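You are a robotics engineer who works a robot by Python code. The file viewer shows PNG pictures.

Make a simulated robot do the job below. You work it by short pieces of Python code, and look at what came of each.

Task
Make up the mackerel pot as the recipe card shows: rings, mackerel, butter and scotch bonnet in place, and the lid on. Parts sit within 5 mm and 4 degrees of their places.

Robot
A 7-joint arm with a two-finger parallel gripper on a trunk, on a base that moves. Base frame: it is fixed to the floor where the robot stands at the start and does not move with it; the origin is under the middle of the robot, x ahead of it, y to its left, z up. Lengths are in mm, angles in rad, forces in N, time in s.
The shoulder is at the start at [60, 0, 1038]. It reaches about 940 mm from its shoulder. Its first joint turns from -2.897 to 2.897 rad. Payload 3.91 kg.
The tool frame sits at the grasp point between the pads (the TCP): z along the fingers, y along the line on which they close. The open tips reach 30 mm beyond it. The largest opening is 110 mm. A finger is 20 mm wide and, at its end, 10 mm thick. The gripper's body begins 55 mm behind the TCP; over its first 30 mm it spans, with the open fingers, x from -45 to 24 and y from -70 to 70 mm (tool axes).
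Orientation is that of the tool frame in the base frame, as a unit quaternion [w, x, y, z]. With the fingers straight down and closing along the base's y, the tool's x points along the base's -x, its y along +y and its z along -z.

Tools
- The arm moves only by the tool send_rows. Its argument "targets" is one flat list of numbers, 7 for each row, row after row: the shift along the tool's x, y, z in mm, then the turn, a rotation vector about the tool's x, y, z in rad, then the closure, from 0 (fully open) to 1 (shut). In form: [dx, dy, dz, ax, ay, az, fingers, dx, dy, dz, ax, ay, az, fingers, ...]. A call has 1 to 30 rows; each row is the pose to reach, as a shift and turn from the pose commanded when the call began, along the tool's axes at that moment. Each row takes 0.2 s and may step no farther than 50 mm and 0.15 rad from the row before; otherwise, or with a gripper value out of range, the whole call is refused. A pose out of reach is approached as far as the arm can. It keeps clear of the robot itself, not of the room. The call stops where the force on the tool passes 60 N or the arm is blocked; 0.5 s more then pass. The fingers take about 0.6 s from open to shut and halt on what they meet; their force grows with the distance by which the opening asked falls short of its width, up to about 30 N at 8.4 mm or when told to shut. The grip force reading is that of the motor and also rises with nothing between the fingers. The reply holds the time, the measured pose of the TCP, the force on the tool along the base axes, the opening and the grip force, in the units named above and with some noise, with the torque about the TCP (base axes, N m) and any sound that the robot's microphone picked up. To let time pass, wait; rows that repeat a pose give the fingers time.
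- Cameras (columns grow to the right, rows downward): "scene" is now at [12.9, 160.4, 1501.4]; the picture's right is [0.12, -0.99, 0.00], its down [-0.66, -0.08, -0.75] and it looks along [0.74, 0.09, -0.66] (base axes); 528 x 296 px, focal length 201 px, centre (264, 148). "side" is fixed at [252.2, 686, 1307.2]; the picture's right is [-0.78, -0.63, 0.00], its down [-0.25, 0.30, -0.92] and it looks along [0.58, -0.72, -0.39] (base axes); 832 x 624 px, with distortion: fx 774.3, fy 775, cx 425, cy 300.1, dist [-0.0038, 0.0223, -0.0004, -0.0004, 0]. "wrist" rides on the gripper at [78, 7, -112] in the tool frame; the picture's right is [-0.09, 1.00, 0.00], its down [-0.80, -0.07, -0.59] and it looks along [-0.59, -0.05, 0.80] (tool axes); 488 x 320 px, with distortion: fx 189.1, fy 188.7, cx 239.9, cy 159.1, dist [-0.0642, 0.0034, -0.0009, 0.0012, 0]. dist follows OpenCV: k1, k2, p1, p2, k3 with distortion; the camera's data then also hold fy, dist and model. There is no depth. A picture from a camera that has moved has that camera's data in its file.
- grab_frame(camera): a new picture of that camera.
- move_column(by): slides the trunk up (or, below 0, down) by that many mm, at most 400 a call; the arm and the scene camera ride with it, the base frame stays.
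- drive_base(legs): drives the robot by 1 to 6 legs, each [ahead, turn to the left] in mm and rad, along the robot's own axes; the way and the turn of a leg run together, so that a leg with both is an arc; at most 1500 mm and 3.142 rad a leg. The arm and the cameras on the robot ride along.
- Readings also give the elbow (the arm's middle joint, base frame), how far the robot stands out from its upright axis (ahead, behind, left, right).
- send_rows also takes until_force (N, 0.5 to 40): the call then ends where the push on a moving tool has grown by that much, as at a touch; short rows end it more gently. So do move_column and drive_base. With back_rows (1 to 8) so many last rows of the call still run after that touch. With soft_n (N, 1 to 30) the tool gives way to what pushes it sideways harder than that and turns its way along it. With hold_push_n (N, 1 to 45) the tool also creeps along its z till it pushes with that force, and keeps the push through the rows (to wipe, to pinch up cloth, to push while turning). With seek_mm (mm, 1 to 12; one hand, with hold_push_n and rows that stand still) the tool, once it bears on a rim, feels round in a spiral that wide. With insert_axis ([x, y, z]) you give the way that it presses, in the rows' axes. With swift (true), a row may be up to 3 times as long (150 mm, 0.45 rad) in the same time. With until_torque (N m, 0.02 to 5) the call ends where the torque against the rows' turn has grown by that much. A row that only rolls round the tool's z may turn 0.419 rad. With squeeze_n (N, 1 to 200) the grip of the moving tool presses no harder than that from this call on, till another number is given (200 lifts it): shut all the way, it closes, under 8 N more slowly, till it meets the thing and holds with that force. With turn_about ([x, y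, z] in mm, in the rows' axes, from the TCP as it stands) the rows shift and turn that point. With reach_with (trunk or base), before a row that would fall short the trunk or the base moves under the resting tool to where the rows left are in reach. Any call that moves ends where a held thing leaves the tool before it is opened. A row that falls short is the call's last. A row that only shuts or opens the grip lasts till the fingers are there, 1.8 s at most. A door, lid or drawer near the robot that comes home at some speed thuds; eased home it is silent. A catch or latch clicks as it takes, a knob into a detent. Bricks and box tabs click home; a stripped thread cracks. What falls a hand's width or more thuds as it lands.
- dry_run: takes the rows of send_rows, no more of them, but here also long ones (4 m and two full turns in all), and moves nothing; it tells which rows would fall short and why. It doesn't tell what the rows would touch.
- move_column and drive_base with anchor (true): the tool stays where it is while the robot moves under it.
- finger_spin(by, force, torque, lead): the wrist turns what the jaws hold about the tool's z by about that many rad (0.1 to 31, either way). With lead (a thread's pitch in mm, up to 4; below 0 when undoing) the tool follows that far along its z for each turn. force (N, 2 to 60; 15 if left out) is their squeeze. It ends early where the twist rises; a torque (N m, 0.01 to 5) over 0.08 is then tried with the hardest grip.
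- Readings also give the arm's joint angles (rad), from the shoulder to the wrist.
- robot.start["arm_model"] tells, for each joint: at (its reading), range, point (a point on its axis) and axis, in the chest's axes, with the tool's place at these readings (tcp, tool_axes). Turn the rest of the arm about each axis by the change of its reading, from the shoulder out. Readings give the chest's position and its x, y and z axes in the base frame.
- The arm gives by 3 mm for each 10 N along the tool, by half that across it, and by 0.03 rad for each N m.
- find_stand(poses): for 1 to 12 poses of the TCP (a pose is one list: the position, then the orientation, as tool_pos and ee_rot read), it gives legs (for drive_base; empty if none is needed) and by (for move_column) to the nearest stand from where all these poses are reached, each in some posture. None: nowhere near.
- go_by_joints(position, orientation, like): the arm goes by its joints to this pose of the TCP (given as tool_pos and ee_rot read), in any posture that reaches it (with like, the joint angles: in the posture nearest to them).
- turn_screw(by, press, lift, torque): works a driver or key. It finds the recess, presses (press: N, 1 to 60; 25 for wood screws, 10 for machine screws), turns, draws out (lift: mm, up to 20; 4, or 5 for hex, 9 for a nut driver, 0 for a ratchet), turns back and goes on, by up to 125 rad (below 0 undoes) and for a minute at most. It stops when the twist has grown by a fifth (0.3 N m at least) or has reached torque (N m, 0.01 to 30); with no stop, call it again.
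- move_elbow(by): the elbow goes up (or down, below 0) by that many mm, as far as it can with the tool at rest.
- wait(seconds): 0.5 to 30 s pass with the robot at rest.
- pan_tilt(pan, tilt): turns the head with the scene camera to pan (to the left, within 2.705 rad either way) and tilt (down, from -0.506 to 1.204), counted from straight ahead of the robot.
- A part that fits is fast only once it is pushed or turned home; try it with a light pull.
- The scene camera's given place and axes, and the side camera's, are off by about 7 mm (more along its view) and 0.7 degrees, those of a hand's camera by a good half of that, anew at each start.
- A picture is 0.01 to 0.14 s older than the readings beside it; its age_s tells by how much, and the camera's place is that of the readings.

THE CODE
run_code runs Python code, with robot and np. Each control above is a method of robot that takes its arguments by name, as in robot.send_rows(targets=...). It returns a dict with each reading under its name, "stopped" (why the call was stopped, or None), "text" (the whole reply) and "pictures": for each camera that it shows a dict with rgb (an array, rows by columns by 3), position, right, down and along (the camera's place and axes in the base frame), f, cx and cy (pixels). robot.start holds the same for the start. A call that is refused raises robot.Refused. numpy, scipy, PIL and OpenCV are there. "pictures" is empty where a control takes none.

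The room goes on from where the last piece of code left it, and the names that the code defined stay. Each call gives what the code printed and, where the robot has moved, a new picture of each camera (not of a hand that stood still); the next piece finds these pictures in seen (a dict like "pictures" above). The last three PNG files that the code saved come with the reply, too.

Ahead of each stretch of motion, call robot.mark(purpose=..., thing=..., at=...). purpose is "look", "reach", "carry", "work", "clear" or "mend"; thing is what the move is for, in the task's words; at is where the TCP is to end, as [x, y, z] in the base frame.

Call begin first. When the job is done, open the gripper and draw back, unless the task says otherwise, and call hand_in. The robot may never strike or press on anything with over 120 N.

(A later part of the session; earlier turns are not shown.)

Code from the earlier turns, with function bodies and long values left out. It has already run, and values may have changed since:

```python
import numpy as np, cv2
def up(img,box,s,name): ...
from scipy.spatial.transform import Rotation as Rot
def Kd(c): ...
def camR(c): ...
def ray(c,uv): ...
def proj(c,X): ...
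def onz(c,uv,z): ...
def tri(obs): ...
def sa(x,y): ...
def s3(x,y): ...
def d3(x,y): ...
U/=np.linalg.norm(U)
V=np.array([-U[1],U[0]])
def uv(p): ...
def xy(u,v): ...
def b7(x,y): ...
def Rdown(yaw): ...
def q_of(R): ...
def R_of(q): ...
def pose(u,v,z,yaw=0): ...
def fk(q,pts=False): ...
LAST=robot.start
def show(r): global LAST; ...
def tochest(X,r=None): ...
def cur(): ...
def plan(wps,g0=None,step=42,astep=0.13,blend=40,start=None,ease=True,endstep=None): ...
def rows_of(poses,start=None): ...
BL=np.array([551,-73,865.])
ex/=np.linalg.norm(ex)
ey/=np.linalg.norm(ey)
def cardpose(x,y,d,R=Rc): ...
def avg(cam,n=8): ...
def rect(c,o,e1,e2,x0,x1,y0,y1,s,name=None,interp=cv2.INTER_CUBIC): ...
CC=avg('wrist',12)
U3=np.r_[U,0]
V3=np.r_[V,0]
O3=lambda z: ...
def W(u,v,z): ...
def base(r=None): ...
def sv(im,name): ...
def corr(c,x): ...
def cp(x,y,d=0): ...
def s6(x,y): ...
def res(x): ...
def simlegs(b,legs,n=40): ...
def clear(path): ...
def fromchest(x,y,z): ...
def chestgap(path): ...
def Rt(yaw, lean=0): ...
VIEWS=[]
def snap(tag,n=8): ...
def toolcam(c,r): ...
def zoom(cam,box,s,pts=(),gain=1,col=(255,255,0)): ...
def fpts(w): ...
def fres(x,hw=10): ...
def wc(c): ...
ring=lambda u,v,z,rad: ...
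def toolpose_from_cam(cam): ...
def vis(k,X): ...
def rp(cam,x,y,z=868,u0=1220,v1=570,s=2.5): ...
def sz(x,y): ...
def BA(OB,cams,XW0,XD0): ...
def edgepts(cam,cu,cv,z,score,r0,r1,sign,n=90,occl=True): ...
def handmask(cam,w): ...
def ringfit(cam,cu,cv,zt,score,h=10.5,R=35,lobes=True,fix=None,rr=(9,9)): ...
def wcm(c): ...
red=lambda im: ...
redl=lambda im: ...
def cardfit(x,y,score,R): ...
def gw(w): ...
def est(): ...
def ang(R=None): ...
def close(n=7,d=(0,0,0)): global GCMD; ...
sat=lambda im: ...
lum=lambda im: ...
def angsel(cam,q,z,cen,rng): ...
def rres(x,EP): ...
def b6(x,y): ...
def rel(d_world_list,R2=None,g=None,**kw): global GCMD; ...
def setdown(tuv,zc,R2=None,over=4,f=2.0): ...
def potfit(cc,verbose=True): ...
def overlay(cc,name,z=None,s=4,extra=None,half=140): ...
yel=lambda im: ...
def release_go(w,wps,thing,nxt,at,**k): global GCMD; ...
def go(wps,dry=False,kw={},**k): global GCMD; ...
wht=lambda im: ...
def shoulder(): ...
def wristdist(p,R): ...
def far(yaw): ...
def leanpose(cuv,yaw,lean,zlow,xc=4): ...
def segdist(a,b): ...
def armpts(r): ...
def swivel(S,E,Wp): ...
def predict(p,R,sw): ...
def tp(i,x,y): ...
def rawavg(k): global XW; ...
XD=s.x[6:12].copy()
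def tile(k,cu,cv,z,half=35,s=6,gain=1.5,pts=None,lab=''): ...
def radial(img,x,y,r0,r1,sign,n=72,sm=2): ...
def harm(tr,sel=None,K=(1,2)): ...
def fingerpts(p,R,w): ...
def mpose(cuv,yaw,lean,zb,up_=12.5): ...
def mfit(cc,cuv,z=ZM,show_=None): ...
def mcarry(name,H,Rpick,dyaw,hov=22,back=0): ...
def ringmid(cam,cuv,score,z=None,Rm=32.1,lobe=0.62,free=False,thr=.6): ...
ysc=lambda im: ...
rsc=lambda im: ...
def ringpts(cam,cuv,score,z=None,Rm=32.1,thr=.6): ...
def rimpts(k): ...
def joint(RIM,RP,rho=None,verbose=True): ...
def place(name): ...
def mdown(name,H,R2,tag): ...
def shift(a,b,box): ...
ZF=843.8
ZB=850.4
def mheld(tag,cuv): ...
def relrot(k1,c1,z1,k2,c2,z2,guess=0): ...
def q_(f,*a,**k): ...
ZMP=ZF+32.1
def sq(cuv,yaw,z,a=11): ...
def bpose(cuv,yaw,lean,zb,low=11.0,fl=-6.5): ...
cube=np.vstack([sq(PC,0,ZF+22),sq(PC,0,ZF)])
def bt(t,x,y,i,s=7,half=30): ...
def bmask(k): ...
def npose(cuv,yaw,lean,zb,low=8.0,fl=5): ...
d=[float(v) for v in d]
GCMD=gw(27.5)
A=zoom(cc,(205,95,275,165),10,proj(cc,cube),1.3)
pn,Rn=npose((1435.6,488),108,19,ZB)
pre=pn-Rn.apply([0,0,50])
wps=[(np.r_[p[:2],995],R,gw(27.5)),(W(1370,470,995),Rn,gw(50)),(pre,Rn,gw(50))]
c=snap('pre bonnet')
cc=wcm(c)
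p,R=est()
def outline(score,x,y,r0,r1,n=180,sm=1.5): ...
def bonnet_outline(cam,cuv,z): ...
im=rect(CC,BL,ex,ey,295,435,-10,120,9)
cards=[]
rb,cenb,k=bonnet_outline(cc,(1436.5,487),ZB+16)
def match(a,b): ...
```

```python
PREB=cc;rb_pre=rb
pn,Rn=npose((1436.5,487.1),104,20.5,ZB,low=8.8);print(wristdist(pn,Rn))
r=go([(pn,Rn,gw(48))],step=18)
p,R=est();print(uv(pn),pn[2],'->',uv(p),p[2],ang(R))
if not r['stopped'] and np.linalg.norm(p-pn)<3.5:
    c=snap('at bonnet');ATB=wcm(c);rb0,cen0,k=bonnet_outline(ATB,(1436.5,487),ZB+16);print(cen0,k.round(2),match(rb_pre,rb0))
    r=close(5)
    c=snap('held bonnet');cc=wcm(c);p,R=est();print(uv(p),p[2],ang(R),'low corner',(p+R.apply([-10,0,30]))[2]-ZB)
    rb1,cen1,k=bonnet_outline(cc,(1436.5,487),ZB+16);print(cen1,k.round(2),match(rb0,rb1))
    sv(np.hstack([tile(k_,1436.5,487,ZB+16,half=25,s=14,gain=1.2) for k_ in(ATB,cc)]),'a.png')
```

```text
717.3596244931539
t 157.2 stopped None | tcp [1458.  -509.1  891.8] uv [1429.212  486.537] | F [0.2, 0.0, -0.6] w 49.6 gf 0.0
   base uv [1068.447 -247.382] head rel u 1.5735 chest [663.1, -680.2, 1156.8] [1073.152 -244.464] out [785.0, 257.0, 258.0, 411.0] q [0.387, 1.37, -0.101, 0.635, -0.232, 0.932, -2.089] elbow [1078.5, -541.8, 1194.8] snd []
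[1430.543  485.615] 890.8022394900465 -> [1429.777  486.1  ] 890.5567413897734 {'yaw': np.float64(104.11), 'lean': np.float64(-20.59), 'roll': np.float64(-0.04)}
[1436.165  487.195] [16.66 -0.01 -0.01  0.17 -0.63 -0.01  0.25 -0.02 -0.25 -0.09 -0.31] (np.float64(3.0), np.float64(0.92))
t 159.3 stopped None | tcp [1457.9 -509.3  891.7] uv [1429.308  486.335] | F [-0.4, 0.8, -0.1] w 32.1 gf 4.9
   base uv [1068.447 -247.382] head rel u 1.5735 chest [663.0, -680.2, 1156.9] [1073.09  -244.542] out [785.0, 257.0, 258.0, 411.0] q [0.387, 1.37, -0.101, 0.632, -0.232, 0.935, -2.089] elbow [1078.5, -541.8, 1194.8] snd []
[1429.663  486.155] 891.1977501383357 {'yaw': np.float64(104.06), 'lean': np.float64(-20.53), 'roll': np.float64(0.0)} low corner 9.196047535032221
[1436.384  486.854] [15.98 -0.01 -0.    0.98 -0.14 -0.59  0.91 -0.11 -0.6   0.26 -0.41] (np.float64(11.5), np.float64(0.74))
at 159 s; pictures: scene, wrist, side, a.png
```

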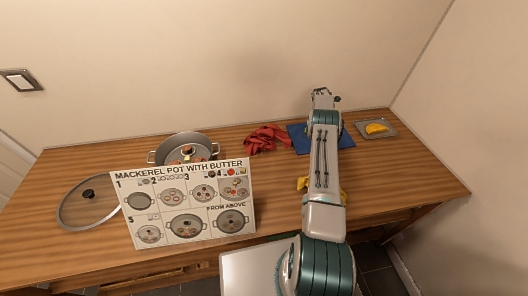

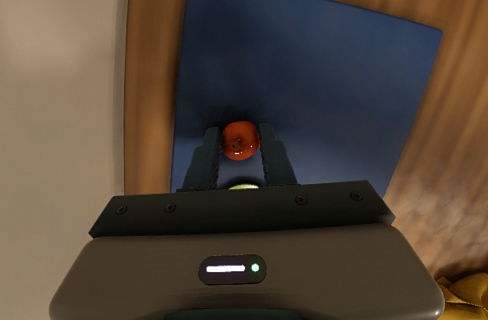

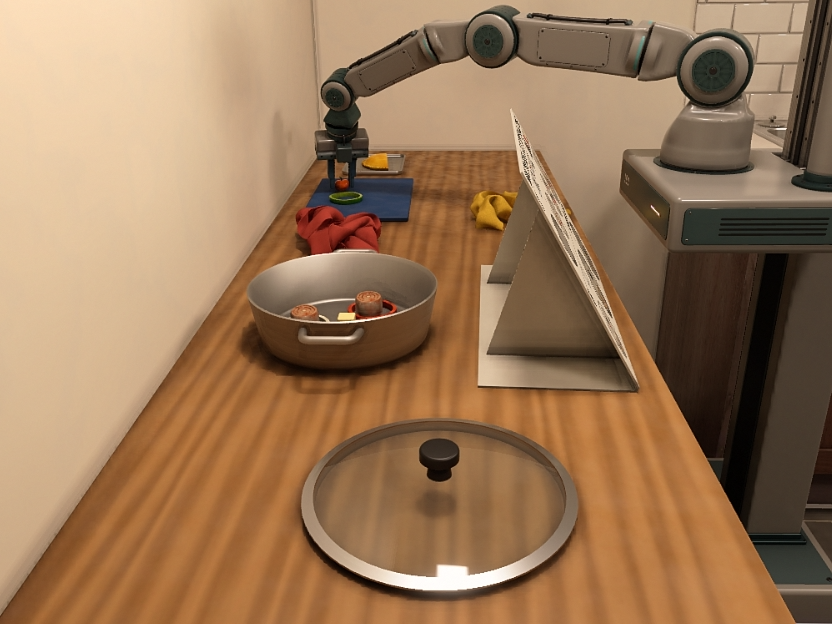

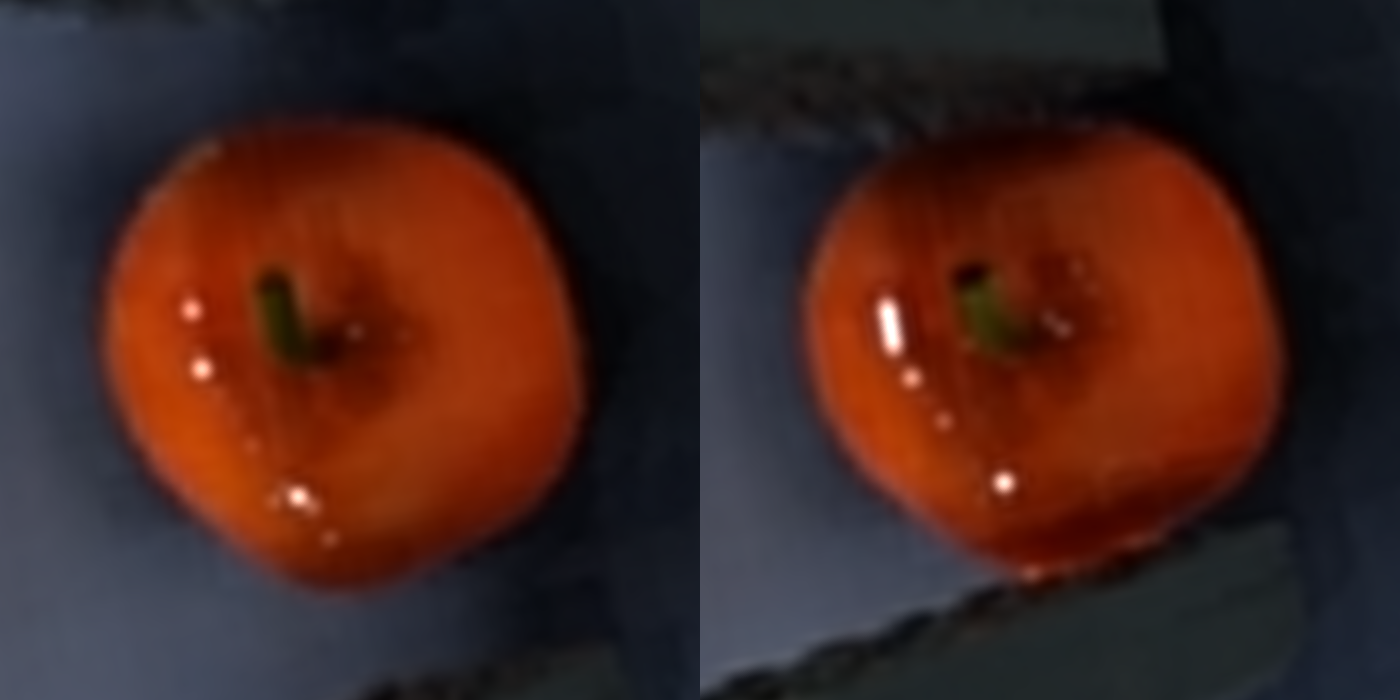

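```python
HN=R.inv().apply(W(1436.3,487.7,ZB+16)-p);RNp=R;HELDN=cc;print(HN)
Rp=Rot.from_euler('z',np.radians(-80.5))*RNp
pp_=W(*place('bonnet'),ZF+16)-Rp.apply(HN);print(uv(pp_),pp_[2],ang(Rp),predict(pp_,Rp,25))
robot.mark(purpose='carry',thing='scotch bonnet',at=[float(v) for v in pp_])
wps=[(W(*(uv(p)-[10,5]),995),R,1),(np.r_[pp_[:2],1005],Rp,1),(pp_+[0,0,30],Rp,1)]
rr=go(wps,dry=True)
if 'every row is in reach' in rr['text']:
    r=go(wps,blend=50)
    P_=armpts(r);print('swivel %.0f'%swivel(P_[1],P_[3],P_[5]),'fore %.0f'%segdist(P_[3],P_[5]))
    c=snap('bonnet low');cc=wcm(c);p,R=est();print(uv(p),p[2],ang(R))
    sv(np.hstack([zoom(k,(205,105,275,175),10,(),1.3) for k in(HELDN,cc)]),'a.png');overlay(cc,'b.png',extra=fingerpts(pp_,Rp,39))
```

```text
[-2.314  0.115 25.613]
[712.518 333.407] 884.5977501383356 {'yaw': np.float64(23.56), 'lean': np.float64(-20.53), 'roll': np.float64(0.0)} (706, 67, 119)
24 rows: every row is in reach
t 164.6 stopped None | tcp [896.8 -37.3 914.2] uv [711.61  336.246] | F [0.1, 0.1, 0.4] w 32.1 gf 5.0
   base uv [1068.447 -247.382] head rel u 1.5735 chest [663.1, -679.6, 1155.4] [1072.68  -244.093] out [710.0, 257.0, 445.0, 258.0] q [-0.675, 1.285, -0.258, 0.764, 0.298, 1.475, 0.07] elbow [804.4, -279.2, 1227.9] snd []
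swivel 14 fore 93
[711.814 336.018] 914.1668857588688 {'yaw': np.float64(23.23), 'lean': np.float64(-20.62), 'roll': np.float64(0.25)}
at 165 s; pictures: scene, wrist, side, a.png, b.png
```

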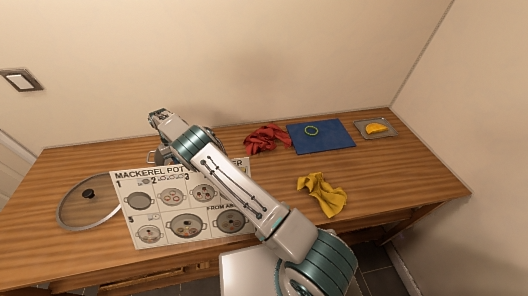

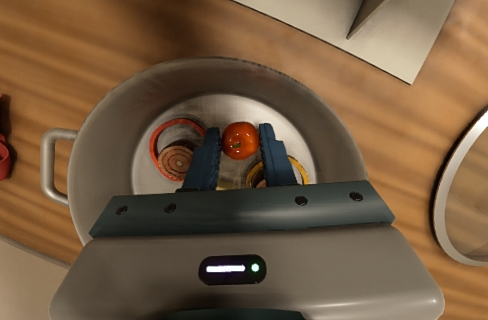

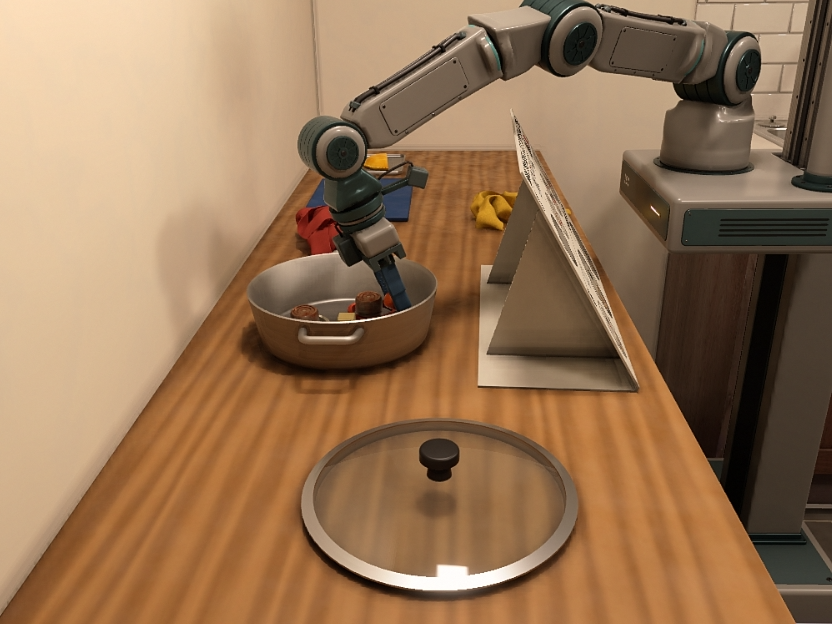

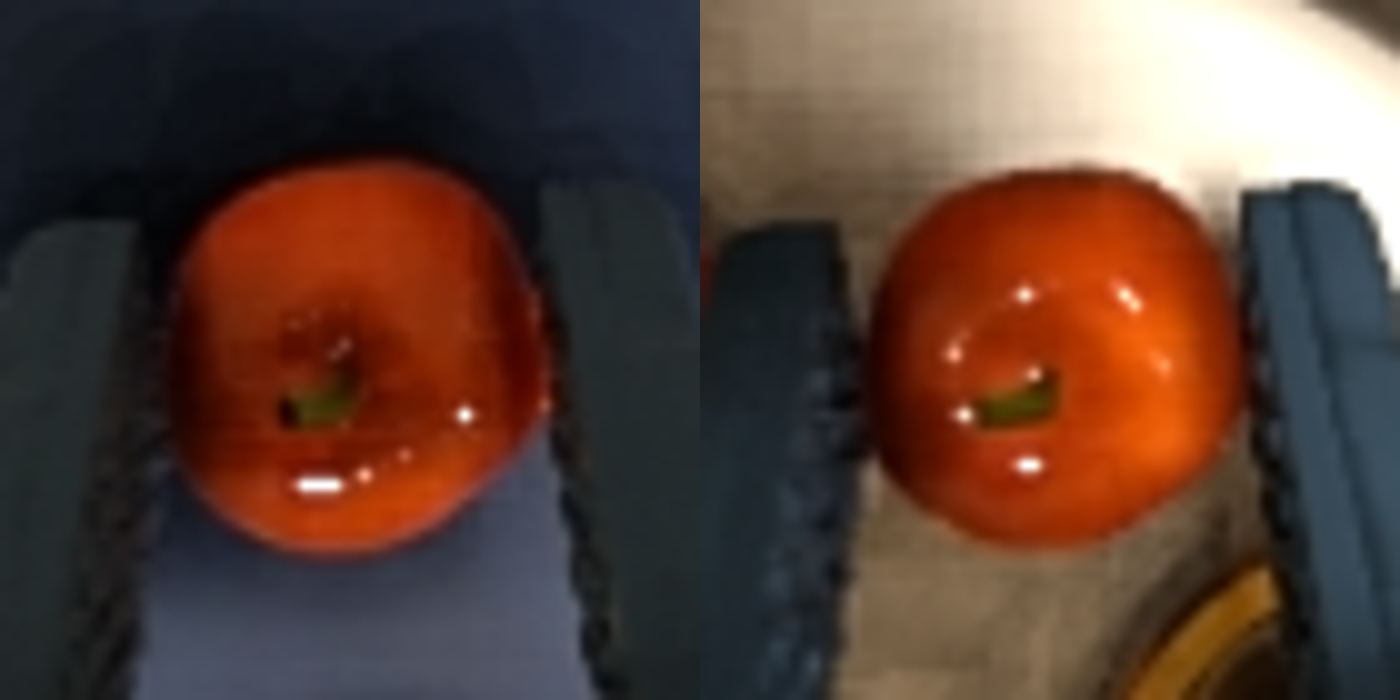

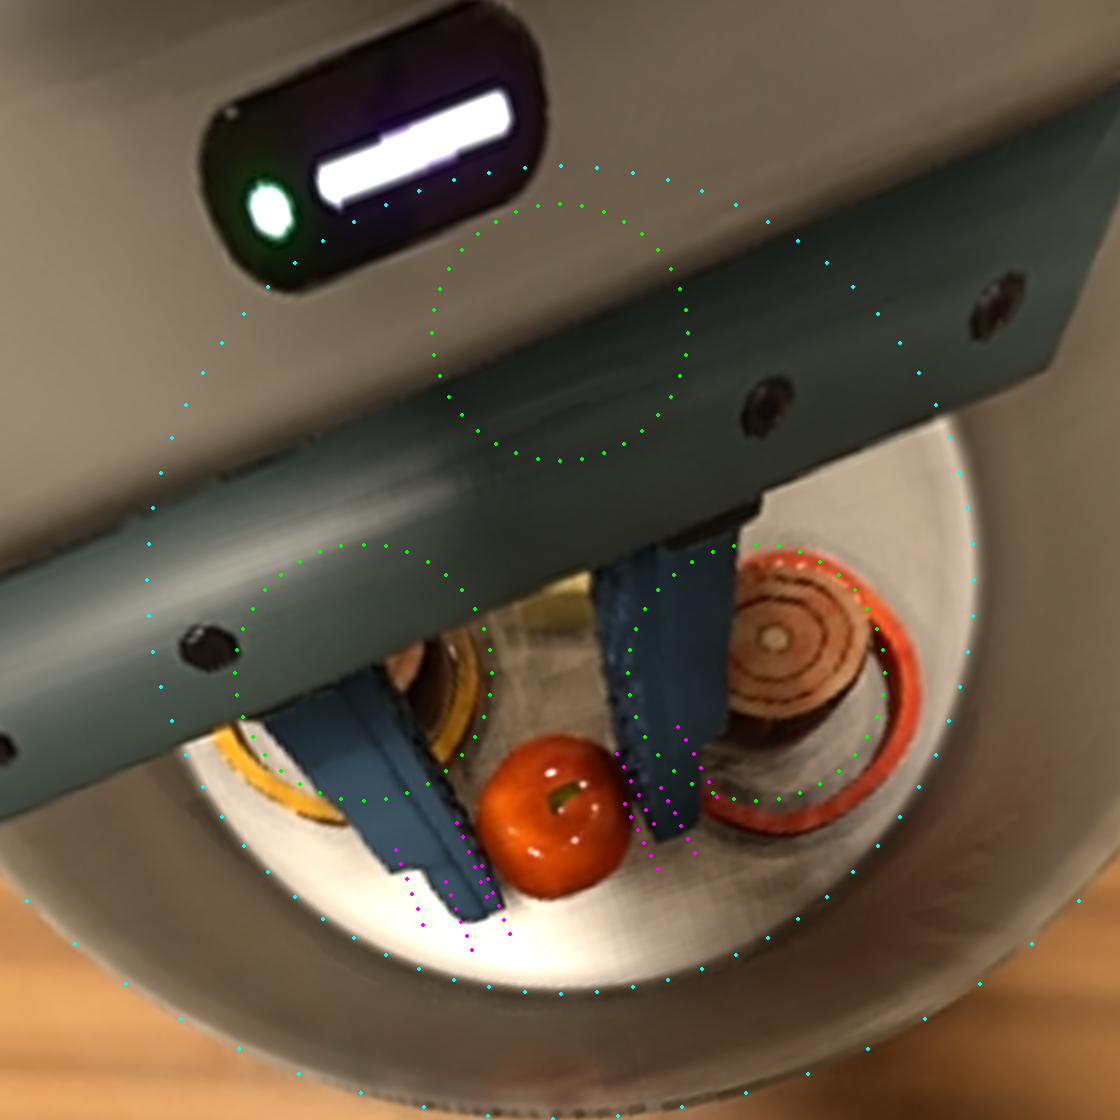

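```python
VW={k['tag']:k for k in VIEWS}
def ringsearch(cam,n,sc_,Rm=31.8,lobe=.62):
    best=None
    for du in(-6,0,6):
        for dv in(-6,0,6):
            o=ringmid(cam,place(n)+[du,dv],sc_,Rm=Rm,lobe=lobe)
            if o and (best is None or o[1]/(o[2]+.2)>best[1]/(best[2]+.2)): best=(o[0][:2]+[du,dv],o[1],o[2])
    return best
for t in('butter down','butter free','bonnet low'):
    k=wcm(VW[t]);print(t,'red',ringsearch(k,'red',rsc),'yellow',ringsearch(k,'yellow',ysc))
    for n in('red','yellow','white'):
        if t!='bonnet low' or n=='red': print('   ',n,'piece',q_(mfit,k,place(n),ZMP)[0]-place(n))
overlay(wcm(VW['butter free']),'a.png')
sv(np.vstack([zoom(corr(VW[t]['side'],XD),(280,285,410,325),10,(),1.3) for t in('pre butter','pre bonnet')]),'b.png')
```

```text
butter down red (array([ 1.1 , -0.51]), 51, np.float64(0.16)) yellow (array([-2.24,  1.75]), 61, np.float64(0.12))
    red piece [-0.556  0.257]
    yellow piece [-6.891 -0.212]
    white piece [-2.296  0.094]
butter free red (array([ 6.6 , -5.12]), 52, np.float64(0.13)) yellow (array([-5.57, -1.83]), 64, np.float64(0.15))
    red piece [-0.957 -1.557]
    yellow piece [-6.016 -1.195]
    white piece [-1.083 -3.061]
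bonnet low red (array([ 5.66, -4.45]), 55, np.float64(0.16)) yellow (array([-6.06,  0.01]), 12, np.float64(0.07))
    red piece [-1.408 -0.801]
at 165 s; pictures: a.png, b.png
```

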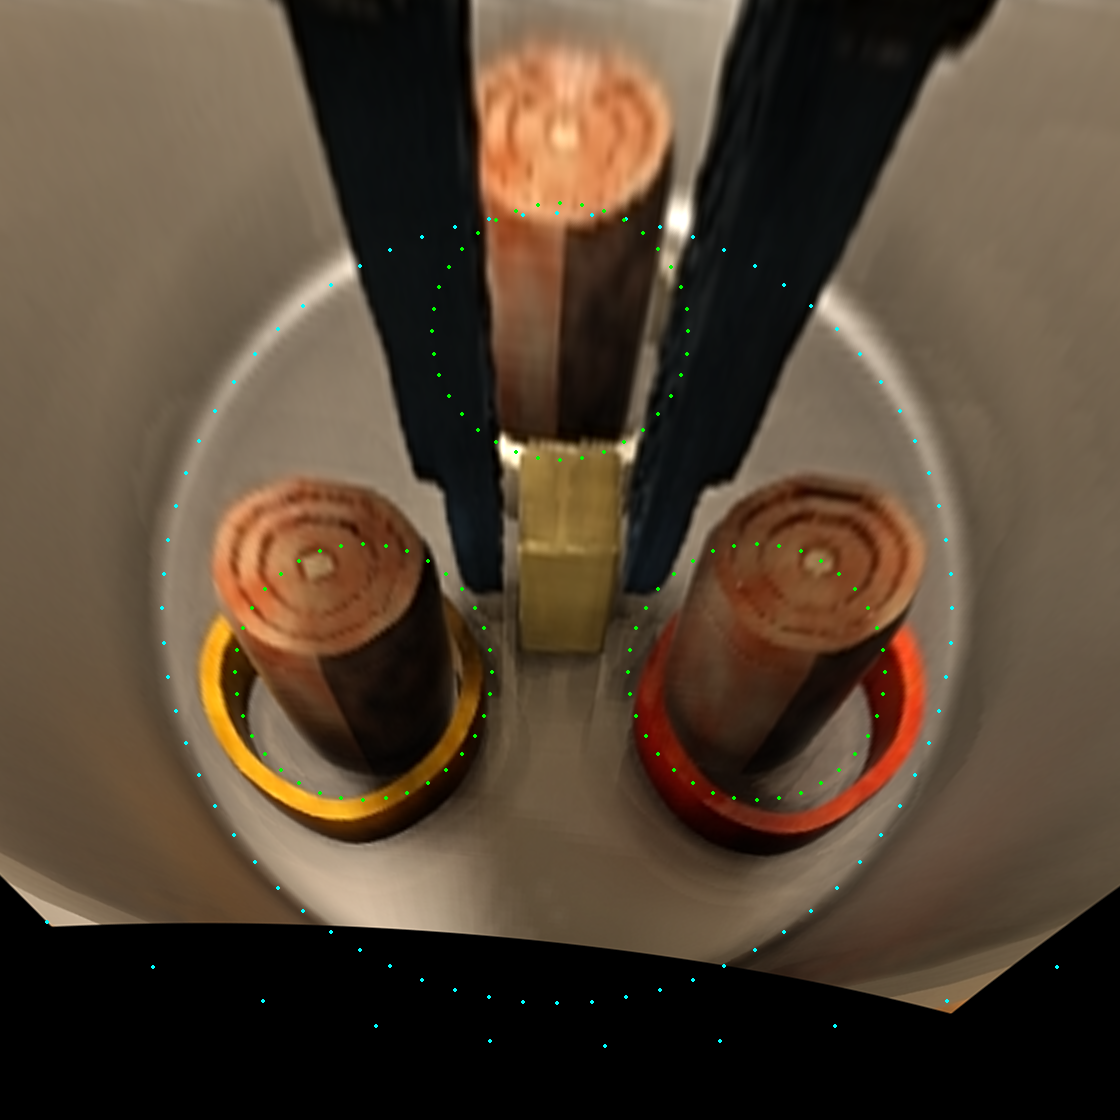

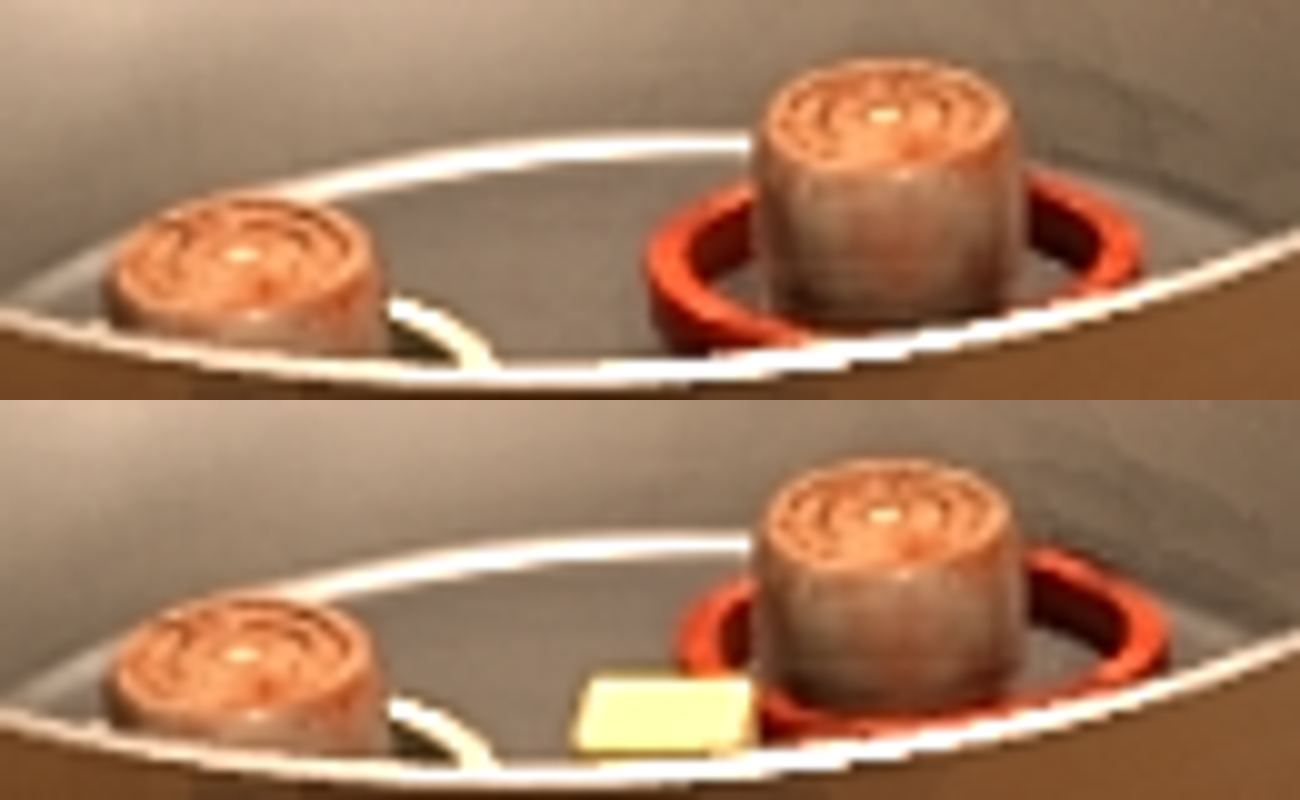

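```python
r=setdown(uv(pp_)+[0,-0.3],pp_[2],Rp,over=3.5,f=1.8)
p,R=est();print(uv(pp_),pp_[2],'->',uv(p),p[2],ang(R))
P_=armpts(r);print('fore %.0f'%segdist(P_[3],P_[5]))
c=snap('bonnet down');cc=wcm(c);print('off',uv(p+R.apply(HN))-place('bonnet'));potfit(cc)
print(ringsearch(cc,'red',rsc),ringsearch(cc,'yellow',ysc))
t_=np.linspace(0,2*np.pi,24);overlay(cc,'b.png',extra=np.array([W(*(place('bonnet')+16.5*np.array([np.cos(a),np.sin(a)])),ZF+16) for a in t_]))
sv(np.hstack([zoom(k,(205,105,275,175),10,(),1.3) for k in(HELDN,cc)]),'a.png')
```

```text
t 166.9 stopped stopped in row 9: the force on the tool changed by as much as was asked; the commanded pose now lies on the row's line, as far along as the tool got | tcp [894.1 -40.4 884.3] uv [712.382 332.208] | F [-0.5, 0.7, 0.5] w 32.1 gf 5.3
   base uv [1068.447 -247.382] head rel u 1.5735 chest [663.2, -679.5, 1155.4] [1072.663 -243.953] out [705.0, 257.0, 444.0, 258.0] q [-0.675, 1.319, -0.248, 0.778, 0.3, 1.421, 0.059] elbow [804.7, -278.2, 1213.9] snd []
[712.518 333.407] 884.5977501383356 -> [712.184 331.769] 883.9210787414446 {'yaw': np.float64(23.75), 'lean': np.float64(-20.34), 'roll': np.float64(-0.02)}
fore 77
off [-0.355 -1.559]
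pot z 914.3 [714.383 400.552] n 103 med 0.14
pot z 843.8 [715.041 401.897] n 102 med 0.17
(array([ 6.55, -5.6 ]), 41, np.float64(0.13)) None
at 167 s; pictures: scene, wrist, side, b.png, a.png
```

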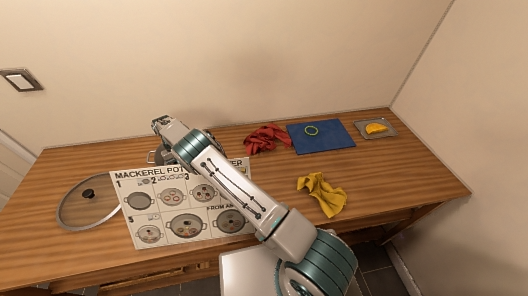

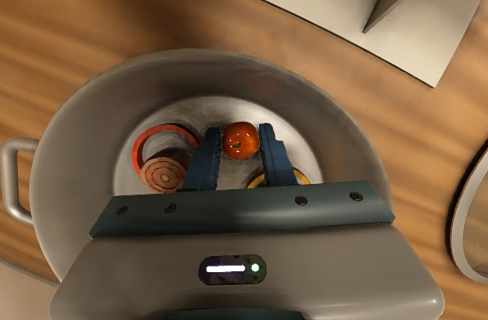

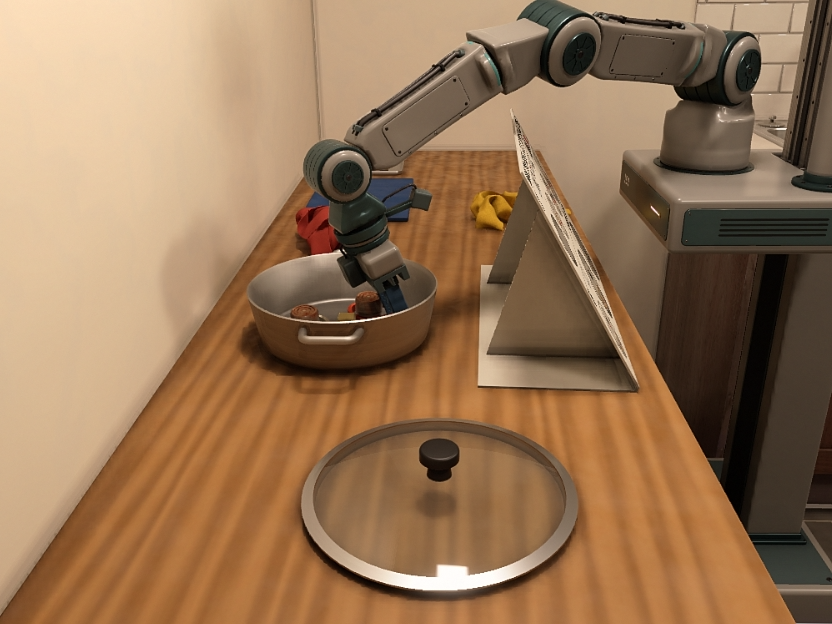

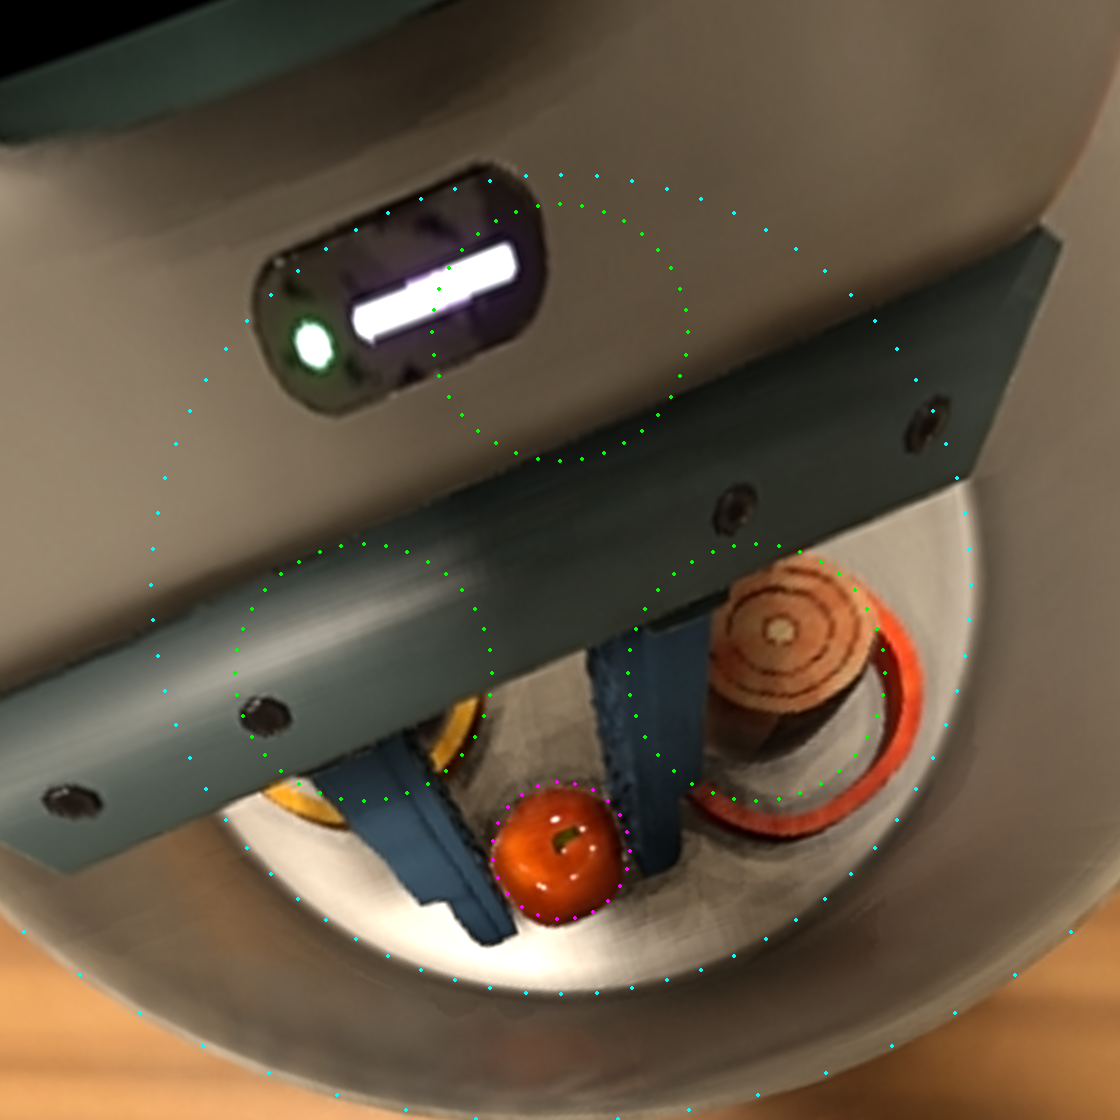

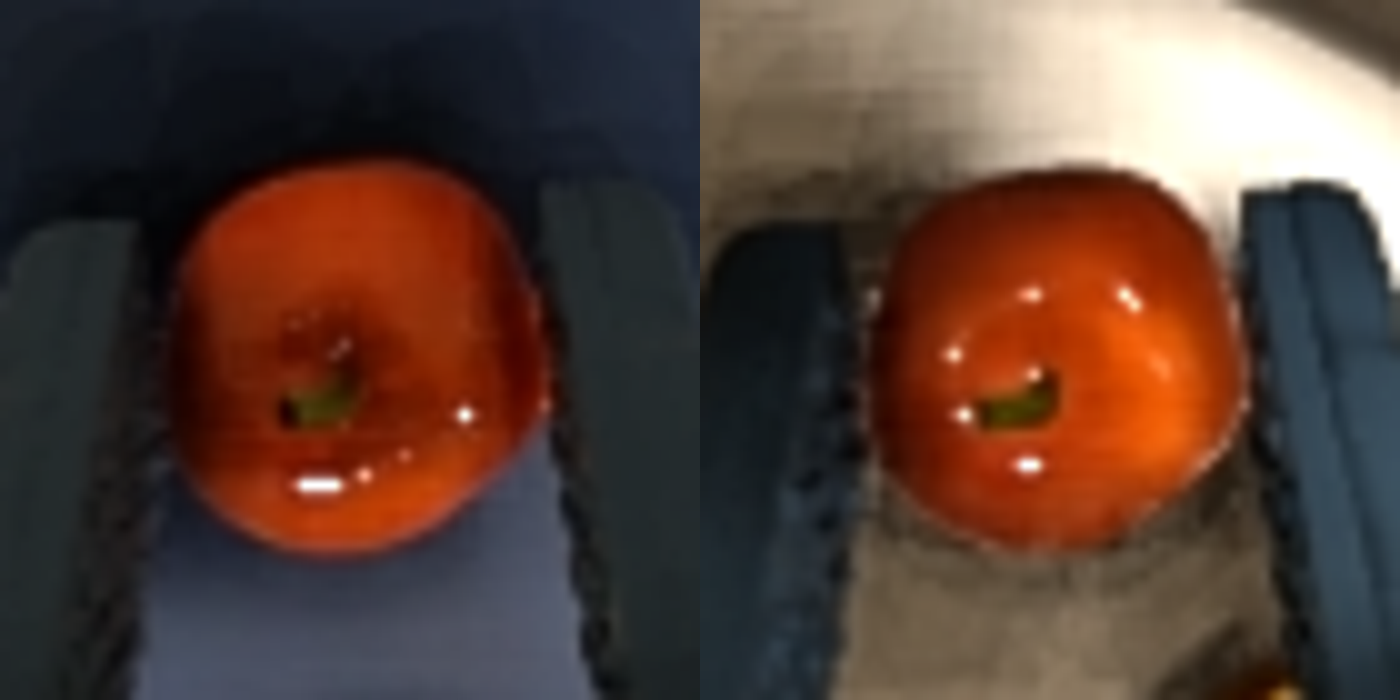

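```python
import inspect
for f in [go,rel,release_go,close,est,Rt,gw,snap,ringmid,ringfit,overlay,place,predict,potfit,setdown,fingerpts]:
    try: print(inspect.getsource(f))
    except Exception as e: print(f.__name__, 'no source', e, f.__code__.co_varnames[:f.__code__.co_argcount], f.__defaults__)
print(LAST['text'] if isinstance(LAST,dict) else LAST)
print(GCMD)
```

```text
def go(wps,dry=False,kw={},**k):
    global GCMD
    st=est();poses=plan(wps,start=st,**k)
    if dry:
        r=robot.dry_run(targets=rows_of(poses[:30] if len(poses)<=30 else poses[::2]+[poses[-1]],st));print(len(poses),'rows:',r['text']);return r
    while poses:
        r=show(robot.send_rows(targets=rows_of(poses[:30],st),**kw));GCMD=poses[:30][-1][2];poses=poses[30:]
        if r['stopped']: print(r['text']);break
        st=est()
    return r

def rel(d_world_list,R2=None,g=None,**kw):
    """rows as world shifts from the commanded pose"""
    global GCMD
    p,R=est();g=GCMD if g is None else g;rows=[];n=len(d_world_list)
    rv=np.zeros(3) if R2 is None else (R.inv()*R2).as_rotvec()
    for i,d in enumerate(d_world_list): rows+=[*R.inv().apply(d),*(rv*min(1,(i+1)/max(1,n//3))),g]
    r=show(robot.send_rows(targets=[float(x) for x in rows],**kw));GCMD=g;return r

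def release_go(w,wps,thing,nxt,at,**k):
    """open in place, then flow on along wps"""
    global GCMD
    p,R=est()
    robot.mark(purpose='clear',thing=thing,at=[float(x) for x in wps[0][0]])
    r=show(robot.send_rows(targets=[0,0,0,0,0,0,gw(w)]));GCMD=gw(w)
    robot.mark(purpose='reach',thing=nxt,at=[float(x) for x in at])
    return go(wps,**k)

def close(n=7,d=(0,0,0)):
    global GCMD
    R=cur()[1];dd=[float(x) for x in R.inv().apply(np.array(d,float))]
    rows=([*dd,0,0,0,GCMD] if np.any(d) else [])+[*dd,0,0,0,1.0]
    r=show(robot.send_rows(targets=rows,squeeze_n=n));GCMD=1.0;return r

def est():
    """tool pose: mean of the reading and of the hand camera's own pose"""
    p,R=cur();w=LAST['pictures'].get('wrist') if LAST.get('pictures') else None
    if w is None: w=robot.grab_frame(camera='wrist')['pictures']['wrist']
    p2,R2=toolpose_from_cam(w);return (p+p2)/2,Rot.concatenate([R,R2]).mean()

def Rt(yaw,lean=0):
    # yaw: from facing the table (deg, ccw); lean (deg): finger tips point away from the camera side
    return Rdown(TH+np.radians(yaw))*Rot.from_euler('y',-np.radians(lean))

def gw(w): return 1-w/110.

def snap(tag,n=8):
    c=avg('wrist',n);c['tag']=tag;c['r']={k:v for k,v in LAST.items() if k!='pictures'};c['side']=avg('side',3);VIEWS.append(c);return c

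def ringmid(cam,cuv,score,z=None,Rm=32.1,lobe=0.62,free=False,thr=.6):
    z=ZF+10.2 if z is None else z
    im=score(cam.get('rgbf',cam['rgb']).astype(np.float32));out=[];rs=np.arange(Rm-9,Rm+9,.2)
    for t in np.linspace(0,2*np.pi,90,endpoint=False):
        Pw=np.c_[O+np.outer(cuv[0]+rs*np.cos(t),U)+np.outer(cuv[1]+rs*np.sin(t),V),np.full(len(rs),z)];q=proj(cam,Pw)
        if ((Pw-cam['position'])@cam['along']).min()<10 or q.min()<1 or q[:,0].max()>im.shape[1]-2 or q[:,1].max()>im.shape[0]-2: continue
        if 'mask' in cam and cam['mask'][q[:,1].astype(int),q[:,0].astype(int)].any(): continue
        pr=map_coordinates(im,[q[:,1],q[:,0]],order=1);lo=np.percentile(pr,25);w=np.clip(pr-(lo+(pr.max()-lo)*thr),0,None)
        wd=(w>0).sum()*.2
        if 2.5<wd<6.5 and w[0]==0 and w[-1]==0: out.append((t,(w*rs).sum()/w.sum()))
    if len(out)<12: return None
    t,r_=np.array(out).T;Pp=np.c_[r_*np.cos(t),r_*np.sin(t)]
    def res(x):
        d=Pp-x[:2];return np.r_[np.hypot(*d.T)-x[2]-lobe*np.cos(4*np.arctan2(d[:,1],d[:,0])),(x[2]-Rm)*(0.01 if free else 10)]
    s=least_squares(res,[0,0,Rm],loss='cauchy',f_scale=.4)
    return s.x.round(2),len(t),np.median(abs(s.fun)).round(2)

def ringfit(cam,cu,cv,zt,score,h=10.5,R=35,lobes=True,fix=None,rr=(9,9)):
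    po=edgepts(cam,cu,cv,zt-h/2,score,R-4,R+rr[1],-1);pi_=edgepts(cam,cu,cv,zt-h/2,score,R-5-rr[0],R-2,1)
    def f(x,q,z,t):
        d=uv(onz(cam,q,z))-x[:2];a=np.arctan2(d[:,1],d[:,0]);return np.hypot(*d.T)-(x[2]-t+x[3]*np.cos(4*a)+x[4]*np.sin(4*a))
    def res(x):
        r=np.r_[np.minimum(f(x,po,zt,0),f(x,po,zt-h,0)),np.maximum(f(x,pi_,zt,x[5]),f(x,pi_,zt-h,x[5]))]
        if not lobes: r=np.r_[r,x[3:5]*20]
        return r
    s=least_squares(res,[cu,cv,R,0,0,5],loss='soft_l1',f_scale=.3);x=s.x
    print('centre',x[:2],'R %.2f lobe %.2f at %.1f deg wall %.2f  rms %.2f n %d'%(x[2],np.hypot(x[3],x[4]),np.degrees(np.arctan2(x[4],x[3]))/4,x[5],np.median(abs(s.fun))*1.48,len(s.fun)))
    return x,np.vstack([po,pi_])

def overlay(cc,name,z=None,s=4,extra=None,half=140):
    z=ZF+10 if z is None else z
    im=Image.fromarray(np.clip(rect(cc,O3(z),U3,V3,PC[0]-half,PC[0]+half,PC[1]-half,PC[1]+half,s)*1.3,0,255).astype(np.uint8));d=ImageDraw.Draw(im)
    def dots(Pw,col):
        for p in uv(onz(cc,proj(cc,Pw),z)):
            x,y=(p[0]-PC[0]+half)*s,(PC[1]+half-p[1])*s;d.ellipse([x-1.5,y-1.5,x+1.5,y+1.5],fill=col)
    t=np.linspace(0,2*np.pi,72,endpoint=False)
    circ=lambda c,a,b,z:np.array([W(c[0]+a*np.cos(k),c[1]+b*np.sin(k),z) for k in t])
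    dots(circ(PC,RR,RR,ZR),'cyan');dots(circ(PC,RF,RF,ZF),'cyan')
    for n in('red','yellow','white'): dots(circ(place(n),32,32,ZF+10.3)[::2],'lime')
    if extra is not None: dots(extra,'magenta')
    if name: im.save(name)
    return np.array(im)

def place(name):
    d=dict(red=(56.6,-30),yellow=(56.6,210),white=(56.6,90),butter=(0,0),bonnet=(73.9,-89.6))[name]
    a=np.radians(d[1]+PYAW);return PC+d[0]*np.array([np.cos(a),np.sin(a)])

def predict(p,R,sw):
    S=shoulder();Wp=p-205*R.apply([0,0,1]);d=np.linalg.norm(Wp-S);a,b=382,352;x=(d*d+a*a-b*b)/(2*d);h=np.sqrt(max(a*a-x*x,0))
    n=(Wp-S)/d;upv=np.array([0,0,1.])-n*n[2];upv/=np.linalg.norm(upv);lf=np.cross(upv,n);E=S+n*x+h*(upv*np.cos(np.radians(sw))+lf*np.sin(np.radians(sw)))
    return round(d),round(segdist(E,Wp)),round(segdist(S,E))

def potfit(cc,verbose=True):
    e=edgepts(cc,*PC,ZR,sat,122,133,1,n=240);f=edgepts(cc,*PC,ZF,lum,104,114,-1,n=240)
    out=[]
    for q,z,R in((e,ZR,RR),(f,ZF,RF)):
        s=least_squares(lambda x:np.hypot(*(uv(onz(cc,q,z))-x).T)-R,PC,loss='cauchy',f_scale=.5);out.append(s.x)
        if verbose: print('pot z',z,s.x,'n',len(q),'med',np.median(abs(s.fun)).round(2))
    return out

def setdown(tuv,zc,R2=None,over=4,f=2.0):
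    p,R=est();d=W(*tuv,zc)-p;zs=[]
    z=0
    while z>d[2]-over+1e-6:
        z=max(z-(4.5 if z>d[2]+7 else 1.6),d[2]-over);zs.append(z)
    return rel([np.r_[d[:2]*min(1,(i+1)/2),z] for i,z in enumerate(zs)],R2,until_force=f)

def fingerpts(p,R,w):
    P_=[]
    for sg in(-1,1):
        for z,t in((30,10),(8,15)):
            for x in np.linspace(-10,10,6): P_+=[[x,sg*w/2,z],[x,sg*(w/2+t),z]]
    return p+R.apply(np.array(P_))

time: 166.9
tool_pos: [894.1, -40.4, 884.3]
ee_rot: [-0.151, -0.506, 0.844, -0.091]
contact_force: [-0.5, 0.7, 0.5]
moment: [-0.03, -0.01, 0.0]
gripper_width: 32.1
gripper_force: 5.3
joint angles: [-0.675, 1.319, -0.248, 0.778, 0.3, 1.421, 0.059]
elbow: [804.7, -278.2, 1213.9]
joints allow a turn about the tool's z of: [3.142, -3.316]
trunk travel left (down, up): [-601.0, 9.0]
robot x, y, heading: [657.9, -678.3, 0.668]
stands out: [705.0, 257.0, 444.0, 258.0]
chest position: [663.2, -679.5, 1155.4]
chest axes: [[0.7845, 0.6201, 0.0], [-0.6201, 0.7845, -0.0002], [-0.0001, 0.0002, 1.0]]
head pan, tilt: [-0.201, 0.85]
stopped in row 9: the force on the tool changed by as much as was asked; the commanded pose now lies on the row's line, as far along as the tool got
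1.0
at 167 s; pictures: none, as the robot has not moved
```

```python
import types
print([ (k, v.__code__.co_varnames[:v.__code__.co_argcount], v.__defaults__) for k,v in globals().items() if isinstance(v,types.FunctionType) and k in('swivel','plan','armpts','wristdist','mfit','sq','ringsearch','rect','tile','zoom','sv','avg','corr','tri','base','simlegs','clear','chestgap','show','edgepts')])
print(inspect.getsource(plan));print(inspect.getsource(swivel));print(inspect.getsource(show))
p,R=est();print(uv(p),p[2],ang(R))
try: sw=swivel(LAST)
except Exception as e: sw=swivel()
print('swivel',sw)
for nm,c,y in(('red',(770,367.5),80),('yellow',(660,371),100)):
    for z in (877,935):
        print(nm,z,predict(W(*c,z),Rt(y,0),sw))
print([k['tag'] for k in VIEWS])
```

```text
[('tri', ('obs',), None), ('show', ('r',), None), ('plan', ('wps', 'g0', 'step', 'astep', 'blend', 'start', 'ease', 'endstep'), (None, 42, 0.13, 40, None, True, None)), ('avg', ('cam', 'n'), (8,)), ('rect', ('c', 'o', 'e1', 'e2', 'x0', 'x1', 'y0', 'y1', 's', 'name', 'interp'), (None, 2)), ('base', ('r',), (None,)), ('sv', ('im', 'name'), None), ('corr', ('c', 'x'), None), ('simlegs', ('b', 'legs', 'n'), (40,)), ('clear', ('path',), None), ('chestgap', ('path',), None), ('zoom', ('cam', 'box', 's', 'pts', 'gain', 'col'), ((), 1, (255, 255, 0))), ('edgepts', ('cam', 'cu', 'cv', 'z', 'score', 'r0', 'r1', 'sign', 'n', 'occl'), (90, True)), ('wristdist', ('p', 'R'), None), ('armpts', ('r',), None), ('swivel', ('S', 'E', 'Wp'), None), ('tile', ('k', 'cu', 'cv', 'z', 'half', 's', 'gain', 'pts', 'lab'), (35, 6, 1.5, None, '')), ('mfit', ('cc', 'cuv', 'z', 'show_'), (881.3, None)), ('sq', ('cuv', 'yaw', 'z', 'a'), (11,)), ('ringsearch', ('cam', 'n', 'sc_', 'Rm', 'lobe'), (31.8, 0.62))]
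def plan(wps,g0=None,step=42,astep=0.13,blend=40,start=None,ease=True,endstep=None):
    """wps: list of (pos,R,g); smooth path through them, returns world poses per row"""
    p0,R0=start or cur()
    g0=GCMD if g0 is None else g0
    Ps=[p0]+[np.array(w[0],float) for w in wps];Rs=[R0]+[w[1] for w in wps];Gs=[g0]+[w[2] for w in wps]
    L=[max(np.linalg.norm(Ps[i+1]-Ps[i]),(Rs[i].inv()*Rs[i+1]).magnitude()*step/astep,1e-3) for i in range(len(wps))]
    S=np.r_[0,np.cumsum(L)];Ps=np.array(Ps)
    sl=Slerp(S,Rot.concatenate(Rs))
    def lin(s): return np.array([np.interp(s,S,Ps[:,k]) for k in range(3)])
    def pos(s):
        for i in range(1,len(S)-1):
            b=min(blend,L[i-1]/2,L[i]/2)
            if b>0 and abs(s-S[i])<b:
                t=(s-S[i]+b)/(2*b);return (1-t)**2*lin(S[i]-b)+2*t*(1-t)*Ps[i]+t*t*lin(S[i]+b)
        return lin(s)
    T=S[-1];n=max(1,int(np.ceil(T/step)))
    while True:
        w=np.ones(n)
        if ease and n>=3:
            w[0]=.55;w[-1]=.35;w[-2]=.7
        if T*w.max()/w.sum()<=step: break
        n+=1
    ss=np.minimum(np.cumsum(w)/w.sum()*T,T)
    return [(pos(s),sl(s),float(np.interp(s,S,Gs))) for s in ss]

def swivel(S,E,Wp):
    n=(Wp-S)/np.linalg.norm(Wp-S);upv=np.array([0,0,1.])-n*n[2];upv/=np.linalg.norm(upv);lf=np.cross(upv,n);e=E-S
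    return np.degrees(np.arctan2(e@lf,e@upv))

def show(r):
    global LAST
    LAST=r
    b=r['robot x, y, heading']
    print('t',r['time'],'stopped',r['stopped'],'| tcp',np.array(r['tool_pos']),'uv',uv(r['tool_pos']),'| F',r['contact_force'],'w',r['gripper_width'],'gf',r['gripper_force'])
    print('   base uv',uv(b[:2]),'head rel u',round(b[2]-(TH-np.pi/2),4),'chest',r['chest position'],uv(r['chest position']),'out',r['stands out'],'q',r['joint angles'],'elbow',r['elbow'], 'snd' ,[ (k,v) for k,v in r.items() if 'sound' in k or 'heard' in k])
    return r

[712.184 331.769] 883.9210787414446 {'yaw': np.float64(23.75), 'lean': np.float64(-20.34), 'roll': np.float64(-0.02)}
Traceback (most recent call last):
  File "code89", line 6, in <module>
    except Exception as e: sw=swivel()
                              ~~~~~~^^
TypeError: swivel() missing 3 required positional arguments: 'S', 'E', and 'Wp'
at 167 s; pictures: none, as the robot has not moved
```

```python
A=armpts(LAST);print(A)
sw=swivel(*A[:3]);print('swivel',sw)
for nm,c,y in(('red',(770,367.5),80),('yellow',(660,371),100)):
    for z in (877,935):
        print(nm,z,predict(W(*c,z),Rt(y,0),sw))
print([k['tag'] for k in VIEWS])
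c=avg('wrist',6);sv(cv2.resize(np.clip(c['rgb']*1.2,0,255).astype(np.uint8),None,fx=2.5,fy=2.5,interpolation=cv2.INTER_CUBIC),'w.png')
```

```text
[[ 710.286 -642.326  995.5  ]
 [ 710.27  -642.294 1155.5  ]
 [ 735.106 -534.717 1183.872]
 [ 804.206 -276.93  1214.623]
 [ 842.472 -167.314 1192.527]
 [ 928.495   22.715 1077.92 ]
 [ 916.946    1.415 1012.246]]
swivel 0.016136038863042265
red 877 (633, 119, 194)
red 935 (629, 151, 224)
yellow 877 (695, 84, 140)
yellow 935 (692, 122, 176)
['pre red', 'at red', 'held red', 'red over pot', 'red low', 'red down', 'pre yellow', 'held yellow', 'yellow low', 'yellow down', 'pre white', 'held white', 'white low', 'white down', 'pre m3', 'held m3', 'm low white', 'm down white', 'pre m2', 'held m2', 'm low yellow', 'm down yellow', 'pre m1', 'held m1', 'm low red', 'm down red', 'pre nudge', 'nudged', 'pre butter', 'held butter', 'butter low', 'butter down', 'butter free', 'pre bonnet', 'at bonnet', 'held bonnet', 'bonnet low', 'bonnet down']
at 167 s; pictures: w.png
```

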